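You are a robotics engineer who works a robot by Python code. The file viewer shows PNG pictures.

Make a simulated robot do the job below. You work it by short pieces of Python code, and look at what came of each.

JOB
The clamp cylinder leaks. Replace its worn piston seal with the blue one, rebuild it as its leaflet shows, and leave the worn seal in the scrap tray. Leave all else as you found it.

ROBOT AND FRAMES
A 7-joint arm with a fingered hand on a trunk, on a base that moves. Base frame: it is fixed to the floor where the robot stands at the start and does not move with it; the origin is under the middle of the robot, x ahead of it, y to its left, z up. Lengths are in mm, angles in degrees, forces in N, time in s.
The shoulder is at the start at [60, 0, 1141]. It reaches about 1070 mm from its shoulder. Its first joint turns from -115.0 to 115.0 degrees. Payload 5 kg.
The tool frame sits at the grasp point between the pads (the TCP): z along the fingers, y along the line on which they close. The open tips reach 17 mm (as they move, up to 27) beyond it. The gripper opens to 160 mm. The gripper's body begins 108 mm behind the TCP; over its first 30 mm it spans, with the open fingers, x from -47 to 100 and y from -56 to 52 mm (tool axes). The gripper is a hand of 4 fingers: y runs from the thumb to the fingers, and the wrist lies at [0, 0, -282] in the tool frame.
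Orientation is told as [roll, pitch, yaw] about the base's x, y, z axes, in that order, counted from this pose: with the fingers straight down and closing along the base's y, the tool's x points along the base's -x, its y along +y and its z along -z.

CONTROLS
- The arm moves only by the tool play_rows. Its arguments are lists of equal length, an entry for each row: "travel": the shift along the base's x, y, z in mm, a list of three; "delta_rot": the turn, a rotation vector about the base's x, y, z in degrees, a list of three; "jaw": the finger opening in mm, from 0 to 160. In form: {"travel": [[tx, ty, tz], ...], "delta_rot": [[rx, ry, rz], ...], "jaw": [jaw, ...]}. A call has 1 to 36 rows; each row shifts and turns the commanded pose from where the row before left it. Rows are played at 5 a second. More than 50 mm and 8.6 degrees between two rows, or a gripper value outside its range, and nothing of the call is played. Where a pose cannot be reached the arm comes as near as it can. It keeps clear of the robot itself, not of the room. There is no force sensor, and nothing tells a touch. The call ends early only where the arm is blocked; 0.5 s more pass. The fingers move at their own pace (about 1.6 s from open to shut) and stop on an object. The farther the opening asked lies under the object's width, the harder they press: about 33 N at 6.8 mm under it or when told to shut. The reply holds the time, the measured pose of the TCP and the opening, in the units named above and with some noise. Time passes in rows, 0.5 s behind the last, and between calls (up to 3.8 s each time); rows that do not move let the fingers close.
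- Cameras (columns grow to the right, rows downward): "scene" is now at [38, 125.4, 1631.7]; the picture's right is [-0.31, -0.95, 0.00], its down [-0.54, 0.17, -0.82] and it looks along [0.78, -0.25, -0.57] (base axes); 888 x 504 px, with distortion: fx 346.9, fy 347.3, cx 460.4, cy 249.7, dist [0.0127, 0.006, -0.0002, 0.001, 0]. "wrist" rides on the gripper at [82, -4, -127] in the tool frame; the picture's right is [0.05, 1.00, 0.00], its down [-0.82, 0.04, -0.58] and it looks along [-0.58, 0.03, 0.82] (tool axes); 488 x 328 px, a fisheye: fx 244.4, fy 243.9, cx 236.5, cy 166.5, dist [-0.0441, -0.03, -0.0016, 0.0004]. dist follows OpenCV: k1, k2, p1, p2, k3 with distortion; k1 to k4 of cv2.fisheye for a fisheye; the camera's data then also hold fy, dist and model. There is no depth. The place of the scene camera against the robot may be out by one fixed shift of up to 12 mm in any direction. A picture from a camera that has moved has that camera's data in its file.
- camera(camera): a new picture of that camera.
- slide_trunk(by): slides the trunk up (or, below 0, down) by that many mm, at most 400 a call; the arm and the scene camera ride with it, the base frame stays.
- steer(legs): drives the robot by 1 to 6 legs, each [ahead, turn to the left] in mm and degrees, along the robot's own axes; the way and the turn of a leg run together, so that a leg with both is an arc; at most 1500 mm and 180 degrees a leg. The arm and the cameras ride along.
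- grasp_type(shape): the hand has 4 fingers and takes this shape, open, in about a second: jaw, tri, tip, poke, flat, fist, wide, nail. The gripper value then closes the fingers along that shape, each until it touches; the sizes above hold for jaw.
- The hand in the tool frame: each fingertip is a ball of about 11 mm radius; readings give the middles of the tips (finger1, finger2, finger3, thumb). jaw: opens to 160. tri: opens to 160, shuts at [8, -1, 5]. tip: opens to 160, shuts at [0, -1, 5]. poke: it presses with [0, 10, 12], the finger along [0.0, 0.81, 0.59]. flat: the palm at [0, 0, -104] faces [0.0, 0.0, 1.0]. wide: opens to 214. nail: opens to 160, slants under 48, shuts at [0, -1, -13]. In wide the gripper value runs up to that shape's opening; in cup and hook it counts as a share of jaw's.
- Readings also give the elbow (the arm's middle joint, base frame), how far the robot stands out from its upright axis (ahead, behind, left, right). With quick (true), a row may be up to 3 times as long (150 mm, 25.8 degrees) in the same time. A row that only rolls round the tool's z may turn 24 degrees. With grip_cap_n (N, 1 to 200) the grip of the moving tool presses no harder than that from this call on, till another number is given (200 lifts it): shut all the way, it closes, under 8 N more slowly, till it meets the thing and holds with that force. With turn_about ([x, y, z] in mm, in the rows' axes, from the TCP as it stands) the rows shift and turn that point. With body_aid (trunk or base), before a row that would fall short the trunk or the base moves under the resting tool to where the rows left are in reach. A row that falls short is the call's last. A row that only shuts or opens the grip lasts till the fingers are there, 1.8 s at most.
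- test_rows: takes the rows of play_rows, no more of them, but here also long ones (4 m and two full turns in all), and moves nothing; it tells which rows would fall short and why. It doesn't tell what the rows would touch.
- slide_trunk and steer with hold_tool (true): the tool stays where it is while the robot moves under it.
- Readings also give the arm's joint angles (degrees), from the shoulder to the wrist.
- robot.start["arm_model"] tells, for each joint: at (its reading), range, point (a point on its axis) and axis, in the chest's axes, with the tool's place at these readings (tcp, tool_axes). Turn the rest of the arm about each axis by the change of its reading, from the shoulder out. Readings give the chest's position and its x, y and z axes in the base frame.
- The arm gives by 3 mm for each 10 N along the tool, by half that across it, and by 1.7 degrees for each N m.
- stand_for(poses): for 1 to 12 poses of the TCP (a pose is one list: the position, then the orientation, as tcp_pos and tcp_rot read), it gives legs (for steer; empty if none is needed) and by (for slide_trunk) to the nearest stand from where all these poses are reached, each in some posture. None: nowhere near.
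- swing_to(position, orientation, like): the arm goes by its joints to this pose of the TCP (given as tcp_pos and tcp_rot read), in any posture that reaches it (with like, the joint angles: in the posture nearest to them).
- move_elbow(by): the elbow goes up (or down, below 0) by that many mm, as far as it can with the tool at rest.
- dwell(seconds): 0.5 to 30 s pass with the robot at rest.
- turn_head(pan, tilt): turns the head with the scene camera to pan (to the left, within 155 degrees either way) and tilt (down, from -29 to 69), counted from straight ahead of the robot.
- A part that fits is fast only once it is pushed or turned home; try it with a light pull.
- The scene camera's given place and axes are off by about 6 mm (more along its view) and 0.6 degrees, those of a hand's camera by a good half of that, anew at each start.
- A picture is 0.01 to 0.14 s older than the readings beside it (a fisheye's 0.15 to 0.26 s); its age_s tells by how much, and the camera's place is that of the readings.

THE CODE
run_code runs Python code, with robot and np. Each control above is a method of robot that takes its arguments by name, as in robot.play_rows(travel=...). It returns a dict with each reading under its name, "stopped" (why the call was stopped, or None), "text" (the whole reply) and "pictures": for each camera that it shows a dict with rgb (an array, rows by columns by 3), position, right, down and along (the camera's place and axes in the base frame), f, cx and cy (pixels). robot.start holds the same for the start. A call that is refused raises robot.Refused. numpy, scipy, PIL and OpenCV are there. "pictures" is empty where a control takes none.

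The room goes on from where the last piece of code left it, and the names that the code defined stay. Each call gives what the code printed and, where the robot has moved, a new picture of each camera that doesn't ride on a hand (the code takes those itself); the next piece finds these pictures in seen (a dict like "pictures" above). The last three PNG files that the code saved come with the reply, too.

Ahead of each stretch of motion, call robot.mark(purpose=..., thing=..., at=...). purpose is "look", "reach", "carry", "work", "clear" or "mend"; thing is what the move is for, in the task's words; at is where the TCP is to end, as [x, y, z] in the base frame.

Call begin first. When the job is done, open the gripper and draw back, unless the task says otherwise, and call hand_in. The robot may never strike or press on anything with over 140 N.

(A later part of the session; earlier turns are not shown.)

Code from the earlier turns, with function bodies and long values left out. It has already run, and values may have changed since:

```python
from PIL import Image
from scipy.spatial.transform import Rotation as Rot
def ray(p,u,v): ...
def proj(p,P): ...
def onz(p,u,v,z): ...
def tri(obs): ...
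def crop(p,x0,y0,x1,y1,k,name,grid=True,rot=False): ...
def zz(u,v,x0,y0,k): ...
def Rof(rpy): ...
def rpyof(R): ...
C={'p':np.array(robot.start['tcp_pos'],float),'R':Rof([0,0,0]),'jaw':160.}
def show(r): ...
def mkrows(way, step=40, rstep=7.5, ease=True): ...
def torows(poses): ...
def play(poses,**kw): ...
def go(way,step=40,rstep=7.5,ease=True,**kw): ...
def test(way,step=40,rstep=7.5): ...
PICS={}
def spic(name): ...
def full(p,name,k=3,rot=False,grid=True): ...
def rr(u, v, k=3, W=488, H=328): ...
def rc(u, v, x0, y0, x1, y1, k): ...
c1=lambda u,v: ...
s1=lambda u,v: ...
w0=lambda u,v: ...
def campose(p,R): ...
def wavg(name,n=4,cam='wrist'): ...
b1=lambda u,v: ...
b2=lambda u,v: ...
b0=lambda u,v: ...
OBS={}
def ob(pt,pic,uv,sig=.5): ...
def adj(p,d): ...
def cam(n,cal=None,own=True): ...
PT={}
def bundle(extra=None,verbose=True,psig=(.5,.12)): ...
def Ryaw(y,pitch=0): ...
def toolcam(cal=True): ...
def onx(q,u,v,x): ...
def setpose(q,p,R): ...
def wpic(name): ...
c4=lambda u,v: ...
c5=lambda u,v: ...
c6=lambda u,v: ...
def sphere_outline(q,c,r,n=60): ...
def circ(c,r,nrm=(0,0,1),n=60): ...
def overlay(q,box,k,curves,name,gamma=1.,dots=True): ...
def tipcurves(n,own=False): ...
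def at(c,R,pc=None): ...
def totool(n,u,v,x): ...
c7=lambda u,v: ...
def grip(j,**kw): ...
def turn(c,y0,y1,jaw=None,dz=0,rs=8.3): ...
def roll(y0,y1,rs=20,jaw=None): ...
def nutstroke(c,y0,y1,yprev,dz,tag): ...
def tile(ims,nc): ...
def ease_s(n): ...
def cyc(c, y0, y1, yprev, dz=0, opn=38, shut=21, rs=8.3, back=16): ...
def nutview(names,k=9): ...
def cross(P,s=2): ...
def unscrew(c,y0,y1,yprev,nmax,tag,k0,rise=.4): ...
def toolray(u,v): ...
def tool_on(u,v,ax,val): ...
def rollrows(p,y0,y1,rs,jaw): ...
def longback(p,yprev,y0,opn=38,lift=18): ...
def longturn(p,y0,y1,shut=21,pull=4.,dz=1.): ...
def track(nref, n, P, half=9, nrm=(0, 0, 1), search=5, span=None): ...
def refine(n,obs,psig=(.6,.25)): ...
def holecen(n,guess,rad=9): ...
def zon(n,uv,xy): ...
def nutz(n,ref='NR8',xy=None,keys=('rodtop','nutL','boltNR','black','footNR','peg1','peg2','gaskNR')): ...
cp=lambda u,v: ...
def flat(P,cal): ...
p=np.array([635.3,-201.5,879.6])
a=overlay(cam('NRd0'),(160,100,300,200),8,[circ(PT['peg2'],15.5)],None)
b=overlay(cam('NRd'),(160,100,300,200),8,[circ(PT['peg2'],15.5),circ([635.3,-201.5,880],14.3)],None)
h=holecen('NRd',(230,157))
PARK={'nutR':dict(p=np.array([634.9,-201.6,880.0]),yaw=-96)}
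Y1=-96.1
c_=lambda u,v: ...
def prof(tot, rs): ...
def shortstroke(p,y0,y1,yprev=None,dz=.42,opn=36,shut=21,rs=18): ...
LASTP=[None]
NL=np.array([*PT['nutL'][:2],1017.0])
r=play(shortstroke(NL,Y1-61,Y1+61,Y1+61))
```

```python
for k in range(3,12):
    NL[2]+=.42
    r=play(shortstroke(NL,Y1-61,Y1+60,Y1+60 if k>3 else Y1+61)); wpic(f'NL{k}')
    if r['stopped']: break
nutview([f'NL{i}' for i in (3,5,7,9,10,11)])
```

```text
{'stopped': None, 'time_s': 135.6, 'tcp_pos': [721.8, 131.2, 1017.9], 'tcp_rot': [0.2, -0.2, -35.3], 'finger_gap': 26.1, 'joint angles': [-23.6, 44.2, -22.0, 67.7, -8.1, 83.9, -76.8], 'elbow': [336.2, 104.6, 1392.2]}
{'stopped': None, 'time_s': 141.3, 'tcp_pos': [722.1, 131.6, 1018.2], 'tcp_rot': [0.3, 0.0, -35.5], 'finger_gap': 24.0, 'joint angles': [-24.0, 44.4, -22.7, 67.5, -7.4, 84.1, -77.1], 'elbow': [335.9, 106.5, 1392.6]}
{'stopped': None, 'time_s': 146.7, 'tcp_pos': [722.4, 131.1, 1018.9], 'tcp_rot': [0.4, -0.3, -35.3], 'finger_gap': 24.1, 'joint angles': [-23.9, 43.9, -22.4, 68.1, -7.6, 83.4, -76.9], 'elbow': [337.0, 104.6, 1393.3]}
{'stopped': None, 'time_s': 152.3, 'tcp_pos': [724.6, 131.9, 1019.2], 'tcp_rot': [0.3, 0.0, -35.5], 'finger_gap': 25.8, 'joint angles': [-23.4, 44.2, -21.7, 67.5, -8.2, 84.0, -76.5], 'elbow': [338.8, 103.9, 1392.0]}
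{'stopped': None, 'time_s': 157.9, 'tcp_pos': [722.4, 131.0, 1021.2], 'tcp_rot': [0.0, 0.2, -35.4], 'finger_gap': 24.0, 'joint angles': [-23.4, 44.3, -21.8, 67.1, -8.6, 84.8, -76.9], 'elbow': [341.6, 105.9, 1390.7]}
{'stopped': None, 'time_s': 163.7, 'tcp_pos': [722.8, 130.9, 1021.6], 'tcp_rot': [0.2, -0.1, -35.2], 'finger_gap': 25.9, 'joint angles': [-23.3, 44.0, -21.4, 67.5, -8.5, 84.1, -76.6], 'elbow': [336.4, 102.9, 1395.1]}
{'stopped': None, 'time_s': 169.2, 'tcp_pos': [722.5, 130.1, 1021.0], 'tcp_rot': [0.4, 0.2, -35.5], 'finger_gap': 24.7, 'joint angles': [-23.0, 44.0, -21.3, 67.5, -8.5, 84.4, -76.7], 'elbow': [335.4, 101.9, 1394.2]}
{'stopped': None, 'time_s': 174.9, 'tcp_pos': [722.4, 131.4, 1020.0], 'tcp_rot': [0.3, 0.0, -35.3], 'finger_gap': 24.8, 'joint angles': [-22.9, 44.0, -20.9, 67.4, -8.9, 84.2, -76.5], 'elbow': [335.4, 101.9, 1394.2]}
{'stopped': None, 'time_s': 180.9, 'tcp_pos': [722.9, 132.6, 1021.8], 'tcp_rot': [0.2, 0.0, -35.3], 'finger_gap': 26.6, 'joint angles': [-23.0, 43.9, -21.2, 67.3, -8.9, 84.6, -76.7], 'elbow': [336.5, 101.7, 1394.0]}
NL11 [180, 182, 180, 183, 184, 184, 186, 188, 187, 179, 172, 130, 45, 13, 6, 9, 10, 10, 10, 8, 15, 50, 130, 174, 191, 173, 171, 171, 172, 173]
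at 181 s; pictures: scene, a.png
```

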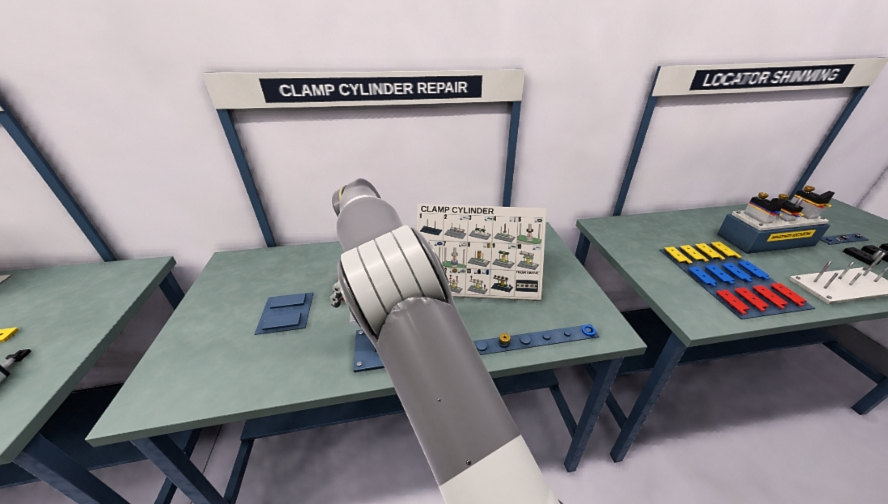

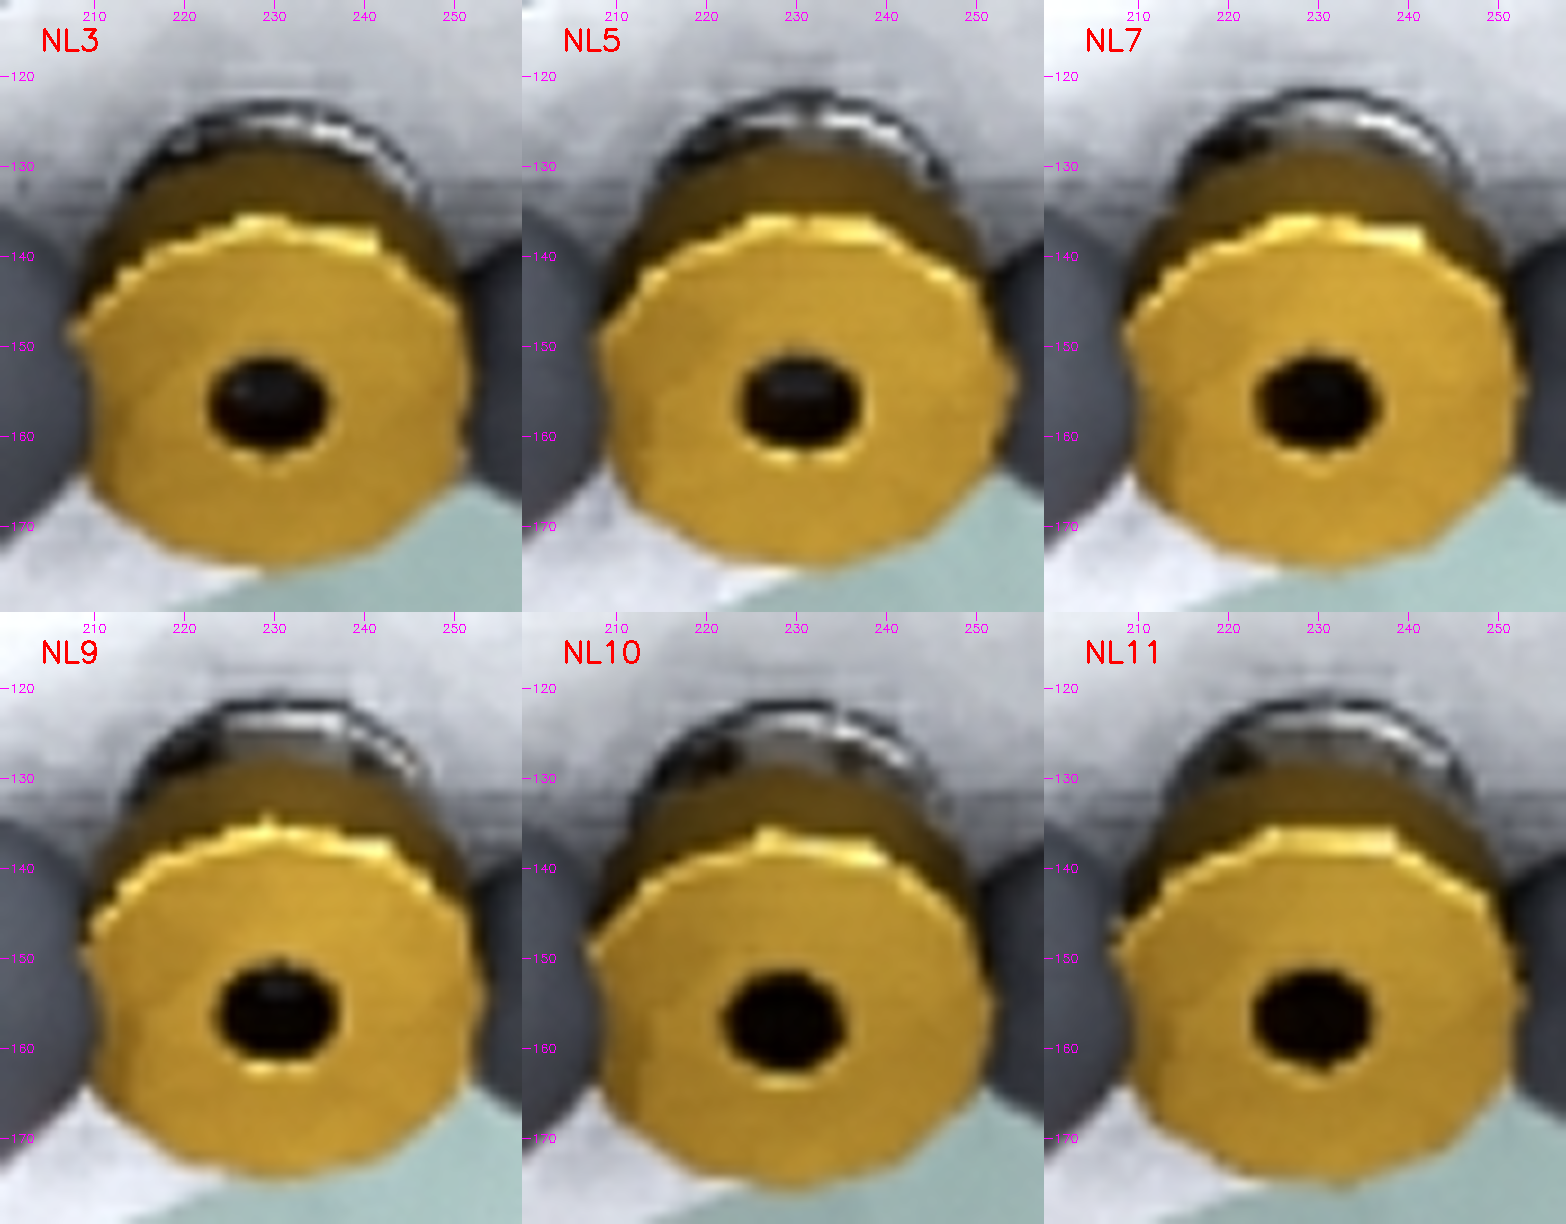

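```python
for k in (12,13):
    NL[2]+=.3
    ps=shortstroke(NL,Y1-61,Y1+60,Y1+60)
    e=ps[-1]; ps[-1]=(e[0]+[0,0,4],e[1],e[2]); ps.append(ps[-1])
    r=play(ps); wpic(f'NL{k}')
    h=holecen(f'NL{k}',(230,156)); lag=C['p'][2]-r['tcp_pos'][2]; print(k,'lag',lag,h)
    if r['stopped'] or (lag<1.3 and h[1]>155.3): break
    r=play([(e[0],e[1],21)])
nutview([f'NL{i}' for i in range(11,k+1)])
```

```text
{'stopped': None, 'time_s': 186.4, 'tcp_pos': [721.8, 130.7, 1026.5], 'tcp_rot': [0.3, -0.4, -35.5], 'finger_gap': 25.4, 'joint angles': [-22.9, 43.6, -20.7, 67.3, -9.6, 84.5, -76.1], 'elbow': [336.0, 103.2, 1395.7]}
12 lag -0.580000000000382 [229.03864189 156.40481158]
NL12 [197, 199, 198, 201, 200, 200, 199, 201, 199, 189, 180, 131, 38, 20, 22, 26, 27, 27, 25, 22, 28, 70, 165, 196, 202, 186, 184, 183, 185, 187]
at 186 s; pictures: scene, a.png
```

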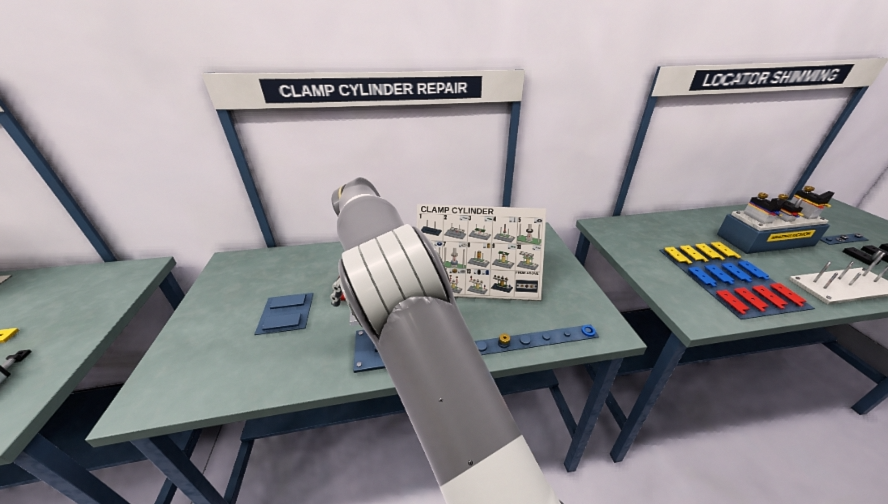

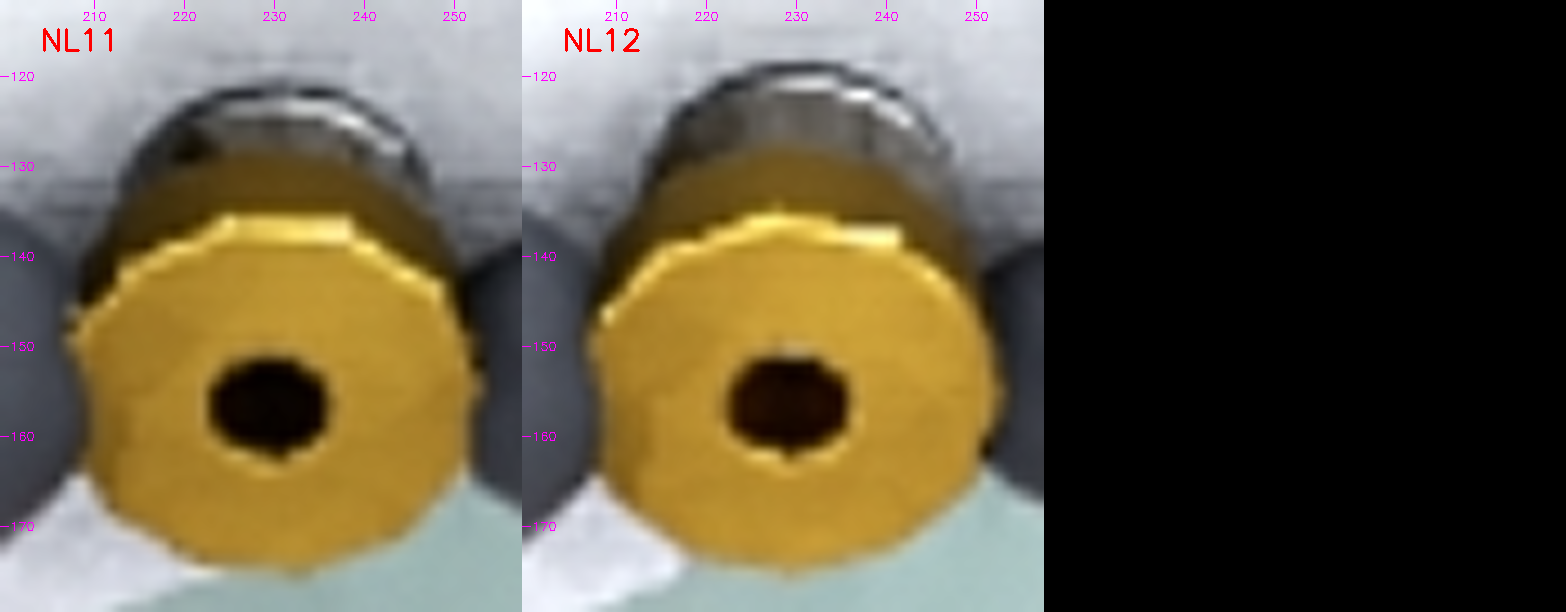

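```python
robot.mark(purpose='carry',thing='left nut',at=[642.3,-136.5,879.5])
r=go([([721.5,131.5,1040],None,21),([720,128,1066],None,21)],step=14)
r=go([([700,70,1085],Ryaw(-58),21)],step=35)
wpic('NLl')
r=go([([665,-50,1050],Ryaw(-88),21),([645,-128,950],Ryaw(-96),21),([642.3,-136.5,900],Ryaw(-96),21)],step=40)
r=go([([642.3,-136.5,879.0],None,21)],step=7)
wpic('NLd0')
full(PICS['NLl'],'a.png')
```

```text
{'stopped': None, 'time_s': 187.6, 'tcp_pos': [720.3, 128.3, 1066.5], 'tcp_rot': [0.0, -0.2, -35.7], 'finger_gap': 25.5, 'joint angles': [-22.6, 41.9, -21.0, 64.3, -12.8, 90.6, -77.9], 'elbow': [329.6, 97.2, 1407.7]}
{'stopped': None, 'time_s': 188.9, 'tcp_pos': [700.3, 70.4, 1085.2], 'tcp_rot': [0.3, -0.1, -57.7], 'finger_gap': 25.5, 'joint angles': [-23.3, 37.5, -28.5, 70.9, -9.1, 90.2, -63.5], 'elbow': [311.8, 86.5, 1424.7]}
{'stopped': None, 'time_s': 191.9, 'tcp_pos': [641.9, -138.3, 901.3], 'tcp_rot': [0.1, 0.0, -95.4], 'finger_gap': 25.1, 'joint angles': [-10.4, 44.4, -33.7, 92.1, 12.9, 61.4, -45.1], 'elbow': [354.3, 32.7, 1394.3]}
{'stopped': None, 'time_s': 193.1, 'tcp_pos': [641.4, -138.9, 879.0], 'tcp_rot': [0.1, 0.0, -95.4], 'finger_gap': 25.1, 'joint angles': [-9.7, 46.3, -32.6, 92.2, 14.5, 59.1, -45.0], 'elbow': [363.1, 29.0, 1382.8]}
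at 193 s; pictures: scene, a.png
```

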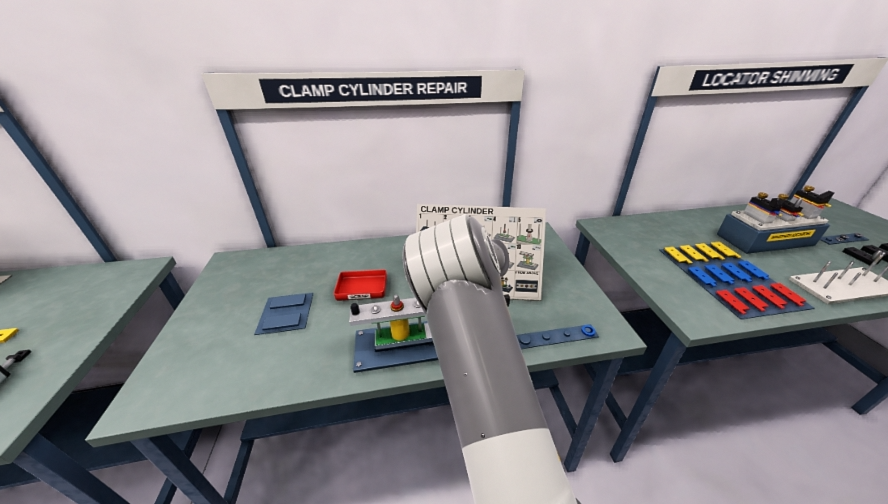

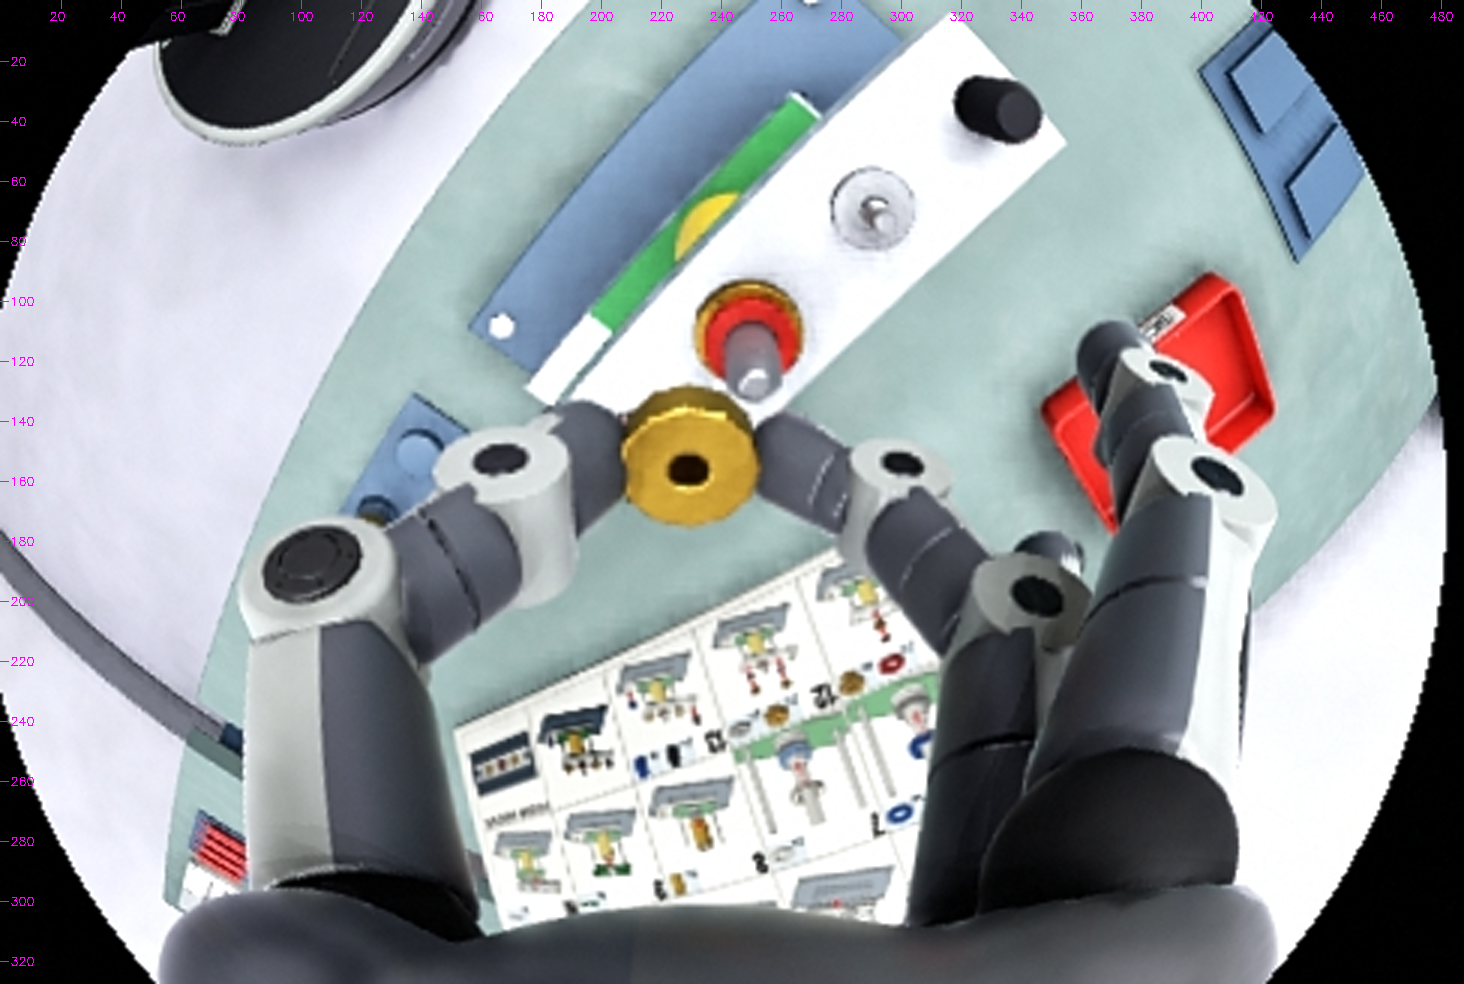

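```python
robot.mark(purpose='clear',thing='left nut',at=[642.3,-136.5,915])
r=play([(C['p'],C['R'],38),(C['p'],C['R'],38)])
wpic('NLd')
a=overlay(cam('NLd0'),(160,100,300,220),7,[circ(PT['peg1']+[0,0,2],15.5)],None);b=overlay(cam('NLd'),(160,100,300,220),7,[circ(PT['peg1']+[0,0,2],15.5),circ([635.1,-201.5,881.5],14.3)],None)
Image.fromarray(tile([a,b],2)).save('a.png')
h=holecen('NLd',(230,157));print(h,onz(cam('NLd'),*h,881.3),PICS['NLd']['given']-PICS['NLd']['position'])
crop(PICS['NLl'],225,35,320,140,12,'b.png'); crop(PICS['NRl'],215,80,275,140,14,'c.png')
```

```text
{'stopped': None, 'time_s': 194.6, 'tcp_pos': [641.9, -137.6, 879.5], 'tcp_rot': [0.1, 0.0, -95.4], 'finger_gap': 38.3, 'joint angles': [-9.7, 46.2, -32.6, 92.2, 14.5, 59.1, -45.0], 'elbow': [362.2, 26.9, 1385.6]}
[227.98654239 154.07924127] [ 641.56051334 -135.66964668  881.3       ] [-1.51396692 -0.23337352  1.60717475]
at 195 s; pictures: scene, a.png, b.png, c.png
```

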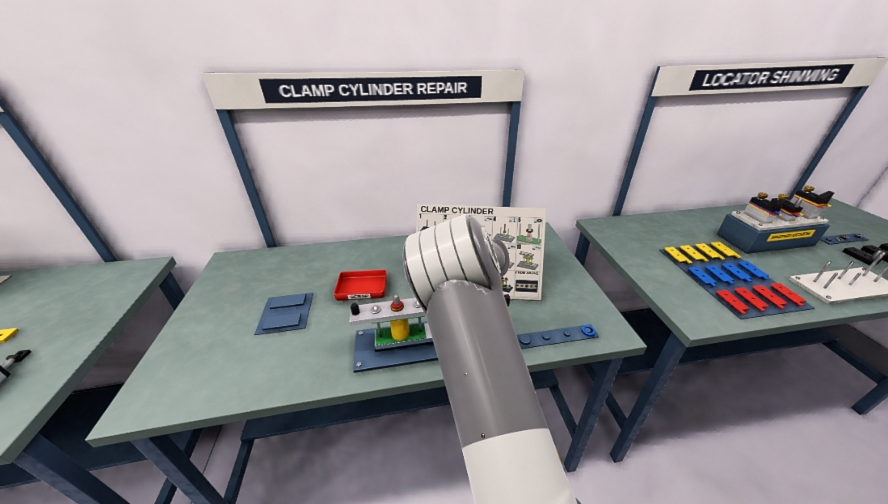

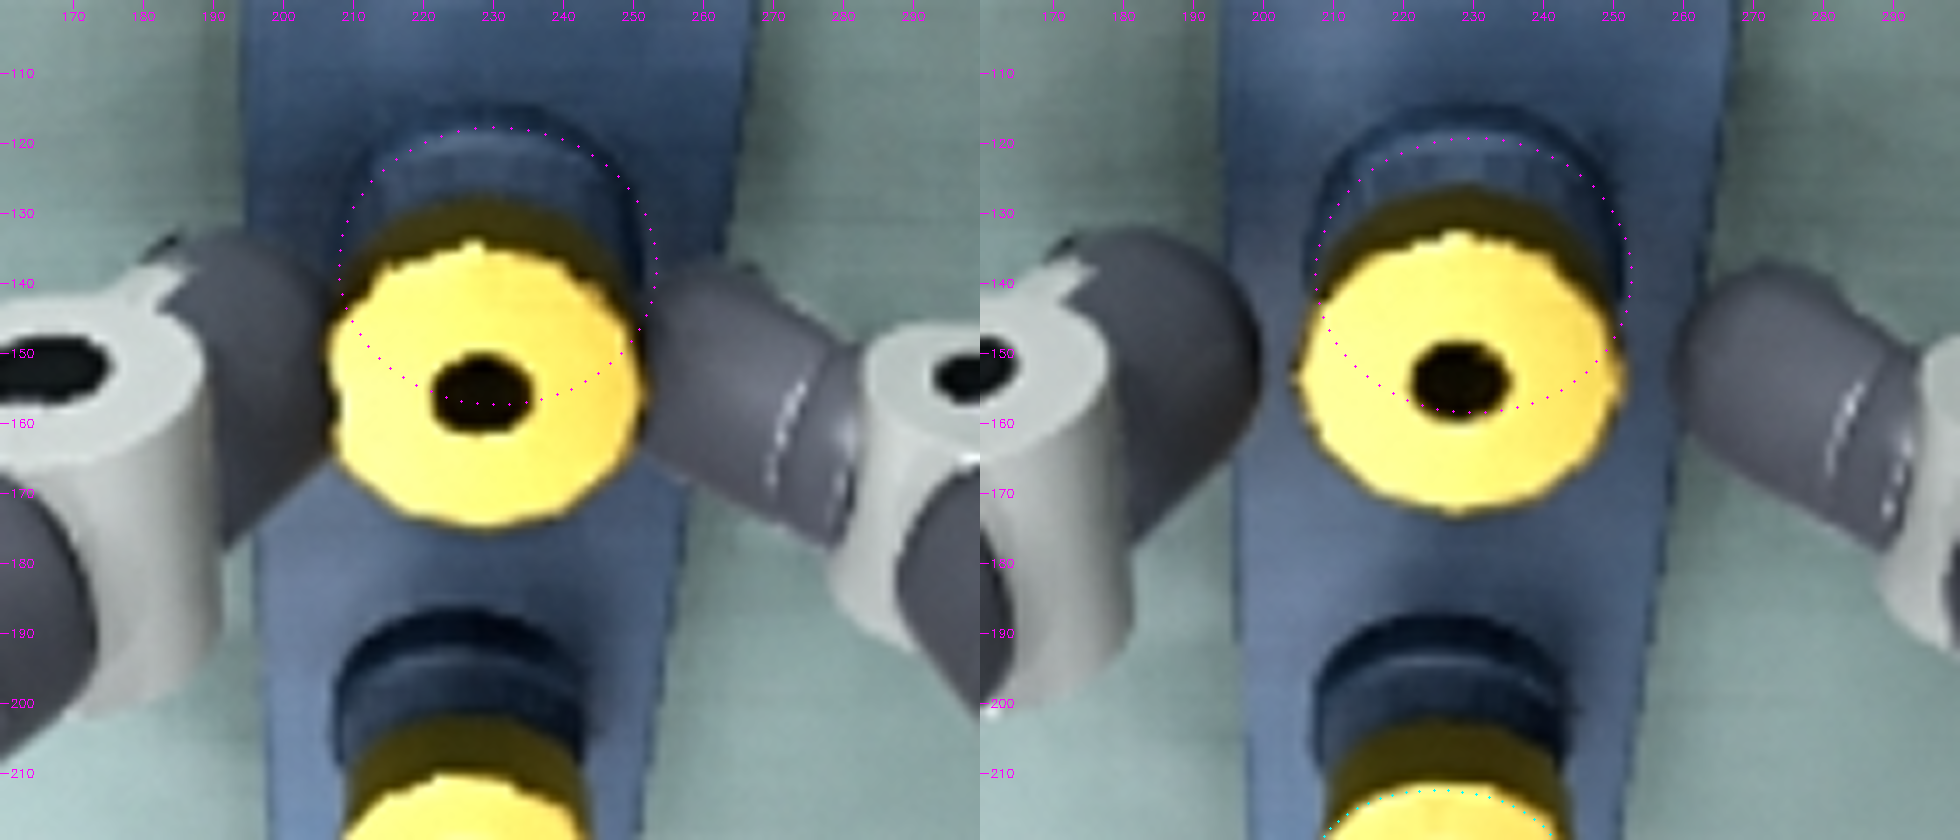

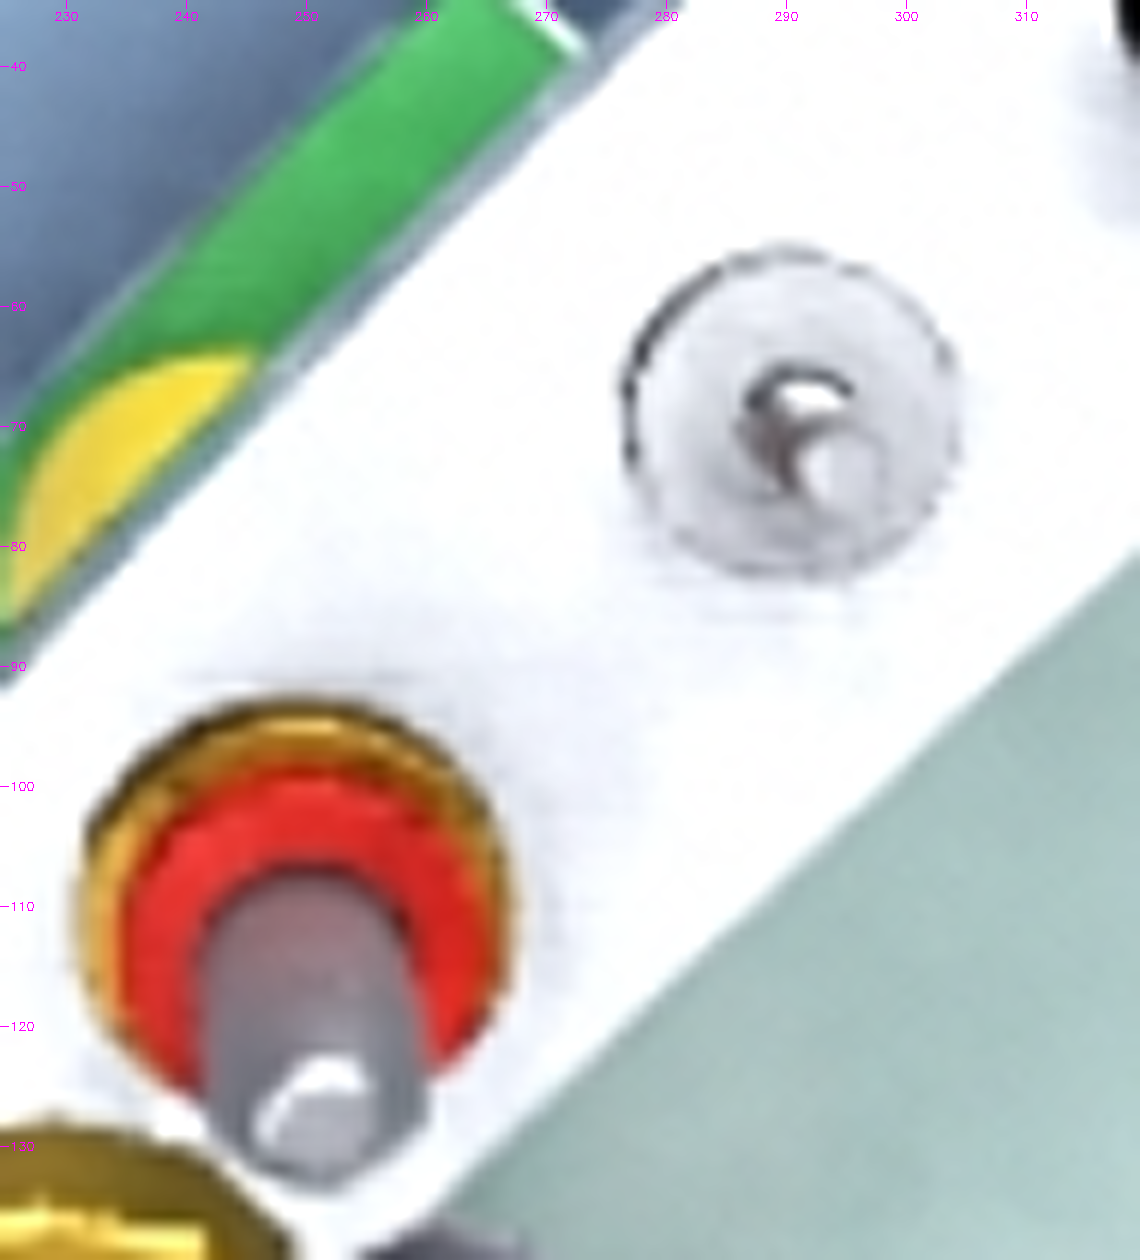

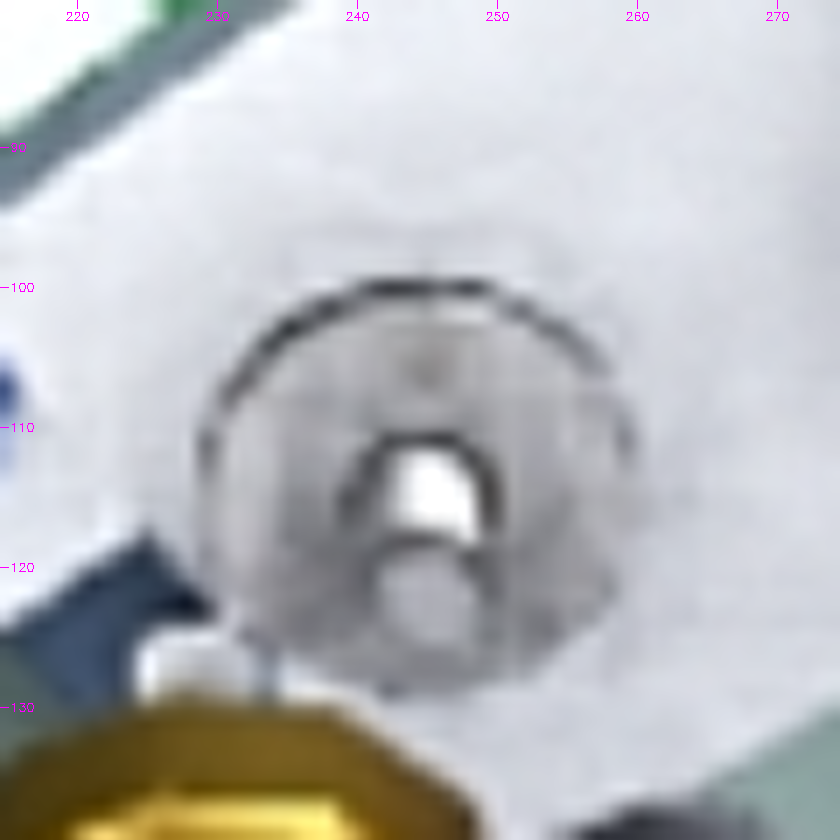

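```python
PARK['nutL']=dict(p=np.array([641.8,-136.2,879.8]),yaw=-96)
crop(PICS['NL2'],385,70,460,175,10,'a.png'); crop(PICS['NLl'],390,0,465,100,10,'b.png'); crop(PICS['NRl'],415,25,480,120,10,'c.png')
```

```text
at 195 s; pictures: a.png, b.png, c.png
```

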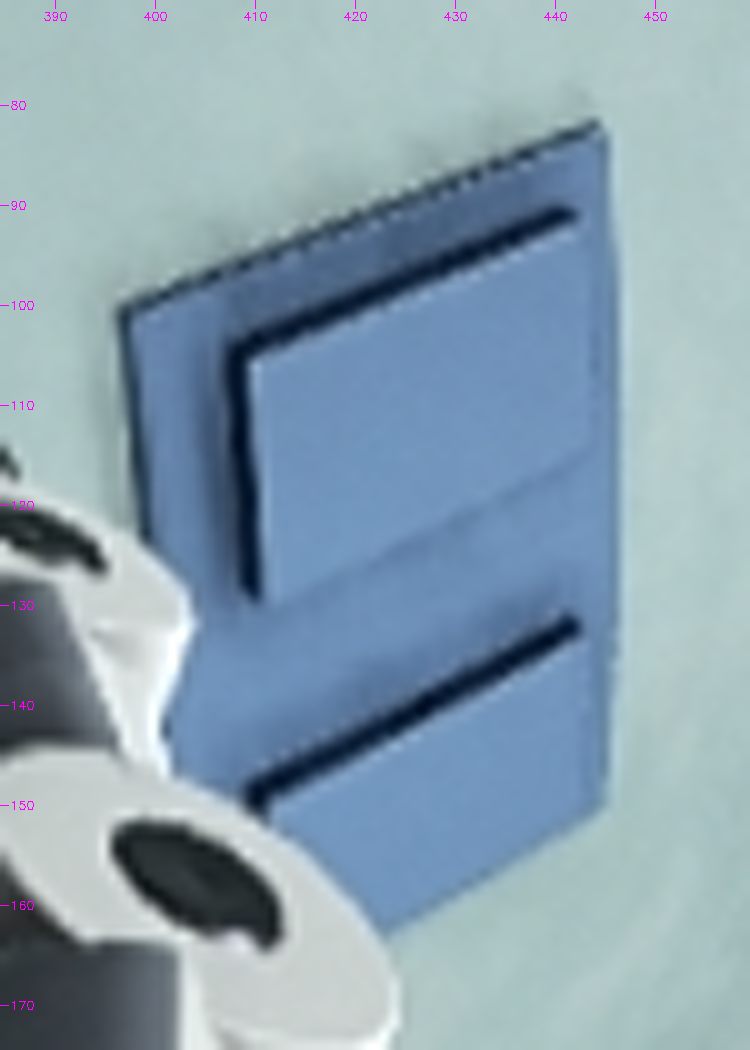

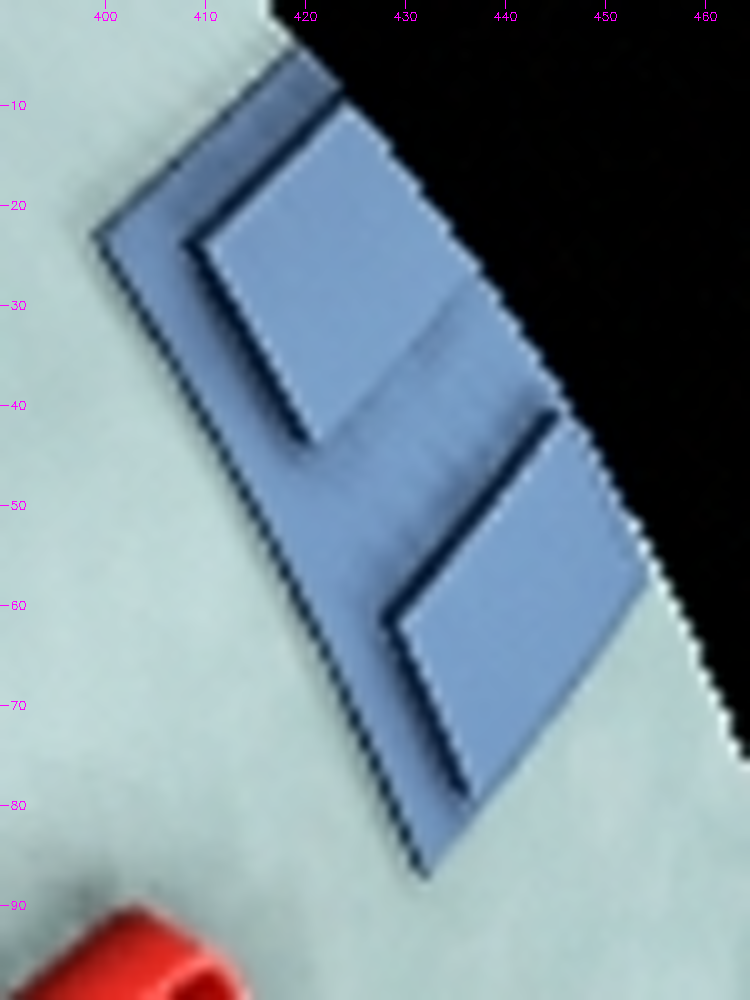

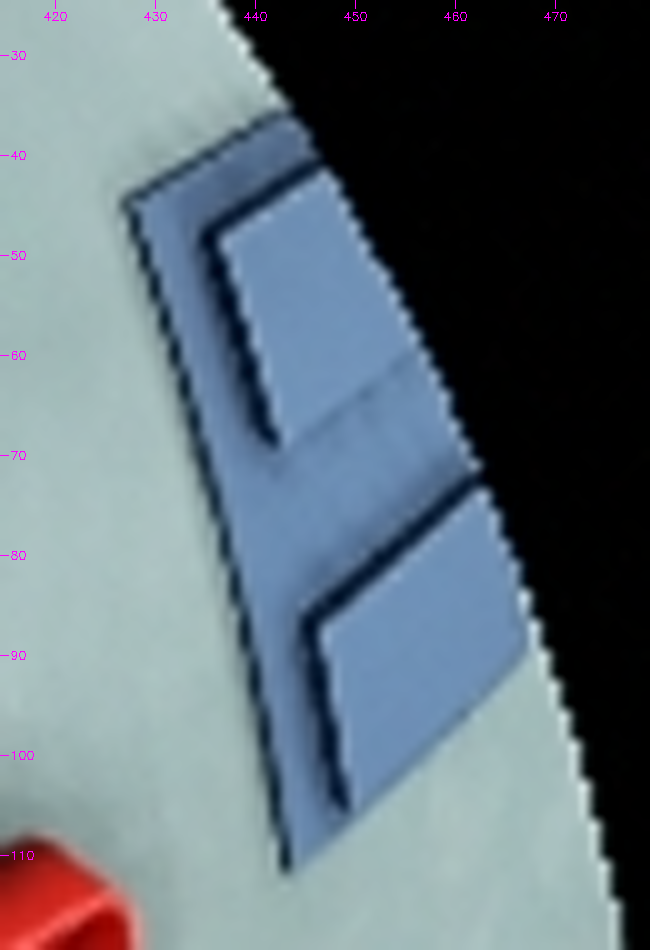

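```python
a_=lambda u,v: zz(u,v,385,70,10); b_=lambda u,v: zz(u,v,390,0,10); c_=lambda u,v: zz(u,v,415,25,10)
for k,uv in dict(restNR=(130,313),restNL=(605,130),restFL=(607,803),r1NR=(248,356),r1NL=(582,219),r1FR=(262,600),r1FL=(590,455),r2NR=(266,803),r2NL=(583,634)).items(): ob(k,'NL2',a_(*uv),.6)
for k,uv in dict(restNR=(102,238),restFR=(428,876),r1NR=(202,246),r1FR=(317,443),r2NR=(398,623),r2FR=(472,795)).items(): ob(k,'NLl',b_(*uv),.6)
for k,uv in dict(restNR=(133,206),restFR=(292,872),r1NR=(218,237),r1FR=(283,447),r2NR=(321,623),r2FR=(353,810)).items(): ob(k,'NRl',c_(*uv),.6)
for k,uv in dict(boltNL=(773,74),boltNR=(308,336),plateNL=(793,33),headNL=(911,202),peg1=(206,430),footNR=(306,417),gaskNL=(695,198)).items(): ob(k,'NL2',w0(*uv),.5)
for k,uv in dict(boltNR=(501,326),rodtop=(754,379),headFL=(1067,143),footNR=(526,388),black=(1018,114),gaskNL=(789,94),trayNL=(1212,272)).items():
    if k!='trayNL': ob(k,'NLl',w0(*uv),.5)
def flat(P,cal):
    z=[P[k][2] for k in ('peg1','peg2','peg3','peg4','peg5','r1NR','r1NL','r1FR','r1FL','r2NR','r2NL','r2FR')]
    m=[P[k][2] for k in ('restNR','restNL','restFR','restFL')]
    return [(a-z[0])/.4 for a in z[1:]]+[(a-m[0])/.3 for a in m[1:]]
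bundle(extra=flat,verbose=[k for k in OBS if k[0]=='r' or k[:3] in('peg','sea','nut','hea')],psig=(.6,.15))
for uv in [(300,345),(900,415)]: print(onz(cam('W0'),*w0(*uv),852).round())
print(robot.stand_for(poses=[[900,410,875,0,0,-96],[900,410,1000,0,0,-96],[606,-462,870,0,0,-96],[715,77,925,0,-33,-6]]))
```

```text
Traceback (most recent call last):
  File "code46", line 13, in <module>
    bundle(extra=flat,verbose=[k for k in OBS if k[0]=='r' or k[:3] in('peg','sea','nut','hea')],psig=(.6,.15))
    ~~~~~~^^^^^^^^^^^^^^^^^^^^^^^^^^^^^^^^^^^^^^^^^^^^^^^^^^^^^^^^^^^^^^^^^^^^^^^^^^^^^^^^^^^^^^^^^^^^^^^^^^^^^
  File "code11", line 78, in bundle
    s=least_squares(res,x0,loss='soft_l1',f_scale=2.)
  File "code11", line 76, in res
    if extra: out.append(np.array(extra(dict(zip(names,P)),cal)))
                                  ~~~~~^^^^^^^^^^^^^^^^^^^^^^^^
  File "code46", line 10, in flat
    z=[P[k][2] for k in ('peg1','peg2','peg3','peg4','peg5','r1NR','r1NL','r1FR','r1FL','r2NR','r2NL','r2FR')]
       ~^^^
KeyError: 'r1FL'
at 195 s; pictures: none, as the robot has not moved
```

```python
def flat(P,cal):
    z=[P[k][2] for k in ('peg1','peg2','peg3','peg4','peg5','r1NR','r1NL','r1FR','r2NR','r2NL','r2FR')]
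    m=[P[k][2] for k in ('restNR','restNL','restFR','restFL')]
    return [(a-z[0])/.4 for a in z[1:]]+[(a-m[0])/.3 for a in m[1:]]
bundle(extra=flat,verbose=[k for k in OBS if k[0]=='r' or k[:3] in('peg','sea','nut','hea')],psig=(.6,.15))
for uv in [(300,345),(900,415)]: print(onz(cam('W0'),*w0(*uv),852).round())
print(robot.stand_for(poses=[[900,410,875,0,0,-96],[900,410,1000,0,0,-96],[606,-462,870,0,0,-96],[715,77,925,0,-33,-6]]))
```

```text
w [ 3.43 -0.   -2.8  -0.31  0.41  0.33] +- [0.32 1.07 1.35 0.08 0.09 0.1 ] s [ 4.220e+00 -1.099e+01 -3.790e+00 -1.000e-02 -1.400e-01 -9.400e-01] cost 108.1 349
nutL [ 721.6  131.5 1019.1] [0.4 0.4 1.8] {'W1': 0.4, 'W2': 0.6, 'S1': 0.4, 'W5': 0.1, 'W6': 0.4, 'NRl': 0.3, 'NL0': 0.3}
nutR [ 709.3   22.4 1018.7] [0.3 0.3 1.8] {'W1': 0.6, 'S1': 0.5, 'W4': 0.1, 'W5': 0.1, 'W6': 0.1, 'W7': 0.2}
headNL [700.8 198.8 999. ] [0.5 0.5 1.8] {'W1': 0.9, 'W2': 0.1, 'S1': 0.6, 'W5': 0.2, 'W6': 0.3, 'NL0': 0.2, 'NL2': 0.2}
headNR [679.7  10.4 998.9] [0.3 0.3 1.8] {'W1': 0.7, 'W2': 0.3, 'S1': 0.4, 'W4': 0.4, 'W5': 0.1, 'W6': 0.3, 'W7': 1.1}
rodtop [ 715.3   77.2 1039.3] [0.3 0.3 1.7] {'W1': 0.4, 'W2': 0.2, 'W4': 0.2, 'W5': 0.2, 'W6': 0.1, 'W7': 0.6, 'NRl': 0.5, 'NLl': 1.2}
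restNL [876.4 482.4 852.8] [1.8 1.9 2.3] {'W0': 0.6, 'S1': 0.1, 'W2': 0.3, 'W6': 0.8, 'NL2': 0.1}
restNR [861.  343.  852.9] [1.4 1.4 2.3] {'W0': 0.3, 'S1': 0.3, 'W6': 1.0, 'NL2': 0.7, 'NLl': 0.5, 'NRl': 0.5}
restFR [1019.4  326.8  852.9] [2.2 1.6 2.3] {'W0': 0.8, 'S1': 0.3, 'W2': 0.3, 'NLl': 0.5, 'NRl': 0.4}
restFL [1033.9  466.3  852.9] [2.5 2.  2.3] {'W0': 0.4, 'S1': 0.1, 'W2': 0.3, 'NL2': 0.3}
r1NL [884.  459.7 861.1] [1.8 1.6 1.9] {'W0': 0.1, 'S1': 0.3, 'NL2': 0.4}
r1NR [873.8 362.  861.1] [1.4 1.3 1.9] {'W0': 0.3, 'S1': 0.7, 'NL2': 0.7, 'NLl': 0.2, 'NRl': 0.2}
r2NL [973.9 450.5 861. ] [2.2 1.7 1.9] {'W0': 0.1, 'S1': 0.2, 'NL2': 0.2}
r2NR [963.4 352.4 861.1] [1.7 1.4 1.9] {'W0': 0.1, 'S1': 0.6, 'NL2': 0.2, 'NLl': 0.3, 'NRl': 0.7}
peg1 [ 642.4 -135.9  861. ] [0.5 0.5 1.9] {'W1': 0.4, 'W2': 0.4, 'W0': 0.9, 'S1': 0.2, 'W4': 0.4, 'W5': 0.5, 'NRp': 0.2, 'NRl': 0.5, 'NL2': 0.6}
peg2 [ 635.5 -200.6  861. ] [0.7 0.8 1.9] {'W1': 0.6, 'W2': 0.1, 'S1': 0.2, 'W4': 0.1, 'W5': 0.8, 'NRl': 0.1}
peg3 [ 628.4 -265.6  861.1] [0.7 0.9 1.9] {'W1': 0.1, 'W2': 0.3, 'S1': 0.2, 'W4': 0.3, 'W5': 0.6, 'NRp': 0.3, 'NRl': 0.7}
peg4 [ 621.2 -329.9  861.1] [0.9 1.2 1.9] {'W1': 0.4, 'W2': 0.5, 'S1': 0.4, 'W4': 0.3, 'NRp': 0.1, 'NRl': 0.4}
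peg5 [ 613.6 -394.   860.9] [1.  1.5 1.9] {'W1': 0.4, 'W2': 0.4, 'W4': 0.5, 'W5': 0.5, 'NRp': 0.1}
seal [ 605.3 -460.8  861.8] [1.1 2.1 2.2] {'W1': 0.2, 'W2': 0.4, 'S1': 0.3, 'W4': 0.3, 'W5': 0.2, 'NRp': 0.1, 'NRl': 0.6}
seal6 [959.8 -67.2 977.2] [2.9 0.7 2.6] {'W2': 0.4, 'W1': 0.2, 'W3': 0.2, 'S1': 0.5, 'W6': 0.8}
headFR [735.8   4.  998.7] [0.4 0.4 1.8] {'W4': 0.3, 'W5': 0.4, 'W6': 0.2, 'NL0': 0.3}
headFL [756.5 192.7 999.2] [0.5 0.6 1.8] {'W5': 0.2, 'W6': 0.3, 'NRl': 0.8, 'NL0': 0.3, 'NLl': 0.6}
r1FR [920.7 358.1 861. ] [1.6 1.6 1.9] {'NL2': 0.5, 'NLl': 0.2, 'NRl': 0.4}
r2FR [1010.4  348.8  861. ] [2.2 2.1 1.9] {'NLl': 0.2, 'NRl': 0.3}
[569.  -7. 852.]
[608. 371. 852.]
{'stopped': None, 'text': 'legs: [[0.0, 14.0], [309.2, 0.0], [0.0, -14.0]]\nby: -200.0', 'legs': [[0.0, 14.0], [309.2, 0.0], [0.0, -14.0]], 'by': -200.0, 'pictures': {}}
at 195 s; pictures: scene
```

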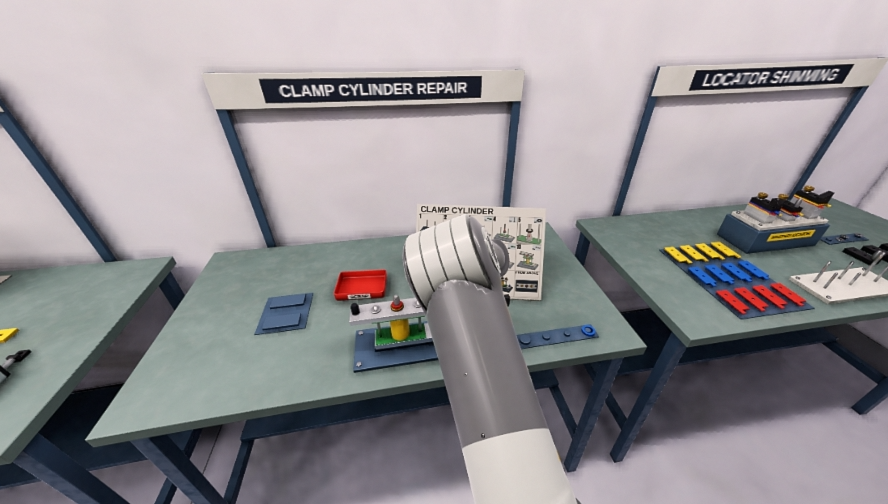

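```python
def tb(p,R,a=220,h=14):
    hr=np.radians(h); Rr=a/hr; o=np.array([Rr*np.sin(hr),Rr*(1-np.cos(hr)),0]); Z=Rot.from_euler('z',-h,degrees=True).as_matrix()
    return Z@(np.array(p)-o),Z@R
def tlong(poses):
    r=robot.test_rows(**torows([(p,R,40) for p,R in poses])); print(r['text'][:400])
A=tb([718,102,1085],Ryaw(-96))
for nm,seq in dict(head=[tb([718,102,998],Ryaw(-96)),tb([718,102,1075],Ryaw(-96)),tb([902,409,900],Ryaw(-96)),tb([902,409,873],Ryaw(-96))],
  barrel=[tb([715,77,1130],Ryaw(-96)),tb([628,-266,1050],Ryaw(-96)),tb([628,-266,930],Ryaw(-96))],
  ring=[tb([715,77,1080],Ryaw(-6,-33)),tb([715,77,920],Ryaw(-6,-33)),tb([715,77,1080],Ryaw(-6,-33)),tb([990,160,900],Ryaw(-6,-33)),tb([800,-100,1100],Ryaw(-6,-33)),tb([605,-461,960],Ryaw(-50,-33)),tb([605,-461,870],Ryaw(-50,-33))]).items():
    print(nm); tlong([A]+seq)
```

```text
head
every row is in reach
fingertips at the last pose, as now bent (base frame): [[883.0, 191.0, 887.0], [784.0, 195.0, 867.0], [863.0, 135.0, 887.0], [727.0, 215.0, 869.0]]
barrel
every row is in reach
fingertips at the last pose, as now bent (base frame): [[454.0, -397.0, 944.0], [354.0, -394.0, 924.0], [434.0, -454.0, 944.0], [298.0, -374.0, 926.0]]
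ring
would fall short: row 3 (row 3: joint 4 at its end (1 is at the shoulder); short by 31.0 mm and 0.0 degrees; another posture of the arm reaches the last pose; with body_aid the robot looks for a place from which the rows are in reach)
fingertips at the last pose, as now bent (base frame): [[354.0, -483.0, 865.0], [285.0, -558.0, 865.0], [377.0, -528.0, 898.0], [231.0, -583.0, 867.0]]
at 195 s; pictures: scene
```

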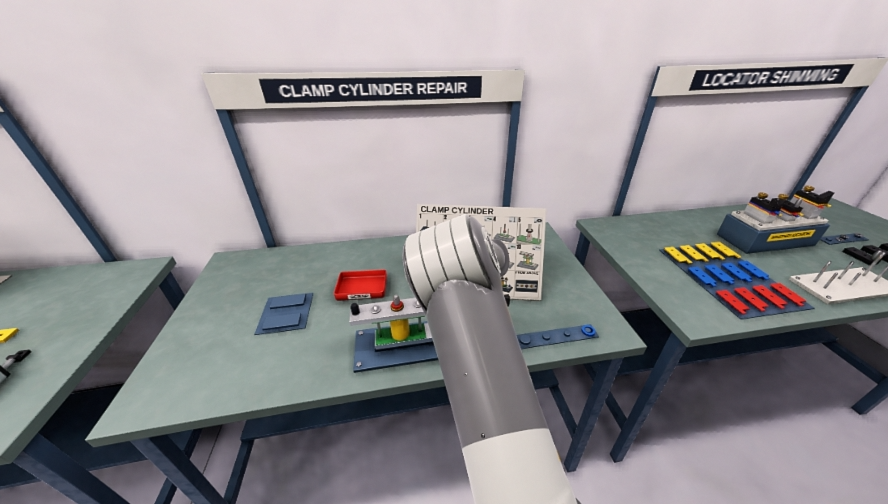

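```python
def tb2(p,R,a=215,h=14,dz=-170): 
    q,Q=tb(p,R,a,h); return q-[0,0,dz],Q
A=tb2([718,102,1085],Ryaw(-96))
for nm,seq in dict(head=[tb2([718,102,998],Ryaw(-96)),tb2([718,102,1075],Ryaw(-96)),tb2([810,255,1000],Ryaw(-96)),tb2([902,409,910],Ryaw(-96)),tb2([902,409,873],Ryaw(-96))],
  barrel=[tb2([715,77,1130],Ryaw(-96)),tb2([628,-266,1050],Ryaw(-96)),tb2([628,-266,930],Ryaw(-96))],
  ring=[tb2([715,77,1080],Ryaw(-6,-33)),tb2([715,77,915],Ryaw(-6,-33)),tb2([715,77,1080],Ryaw(-6,-33)),tb2([990,160,900],Ryaw(-6,-33)),tb2([800,-100,1100],Ryaw(-6,-33)),tb2([605,-461,960],Ryaw(-50,-33)),tb2([605,-461,870],Ryaw(-50,-33)),tb2([628,-266,870],Ryaw(-50,-33))]).items():
    print(nm); tlong([A]+seq)
```

```text
head
every row is in reach
fingertips at the last pose, as now bent (base frame): [[888.0, 191.0, 1057.0], [789.0, 194.0, 1037.0], [868.0, 134.0, 1057.0], [732.0, 215.0, 1039.0]]
barrel
every row is in reach
fingertips at the last pose, as now bent (base frame): [[459.0, -398.0, 1114.0], [359.0, -394.0, 1094.0], [439.0, -454.0, 1114.0], [303.0, -374.0, 1096.0]]
ring
every row is in reach
fingertips at the last pose, as now bent (base frame): [[429.0, -300.0, 1035.0], [359.0, -375.0, 1035.0], [451.0, -345.0, 1068.0], [305.0, -400.0, 1037.0]]
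at 195 s; pictures: scene
```

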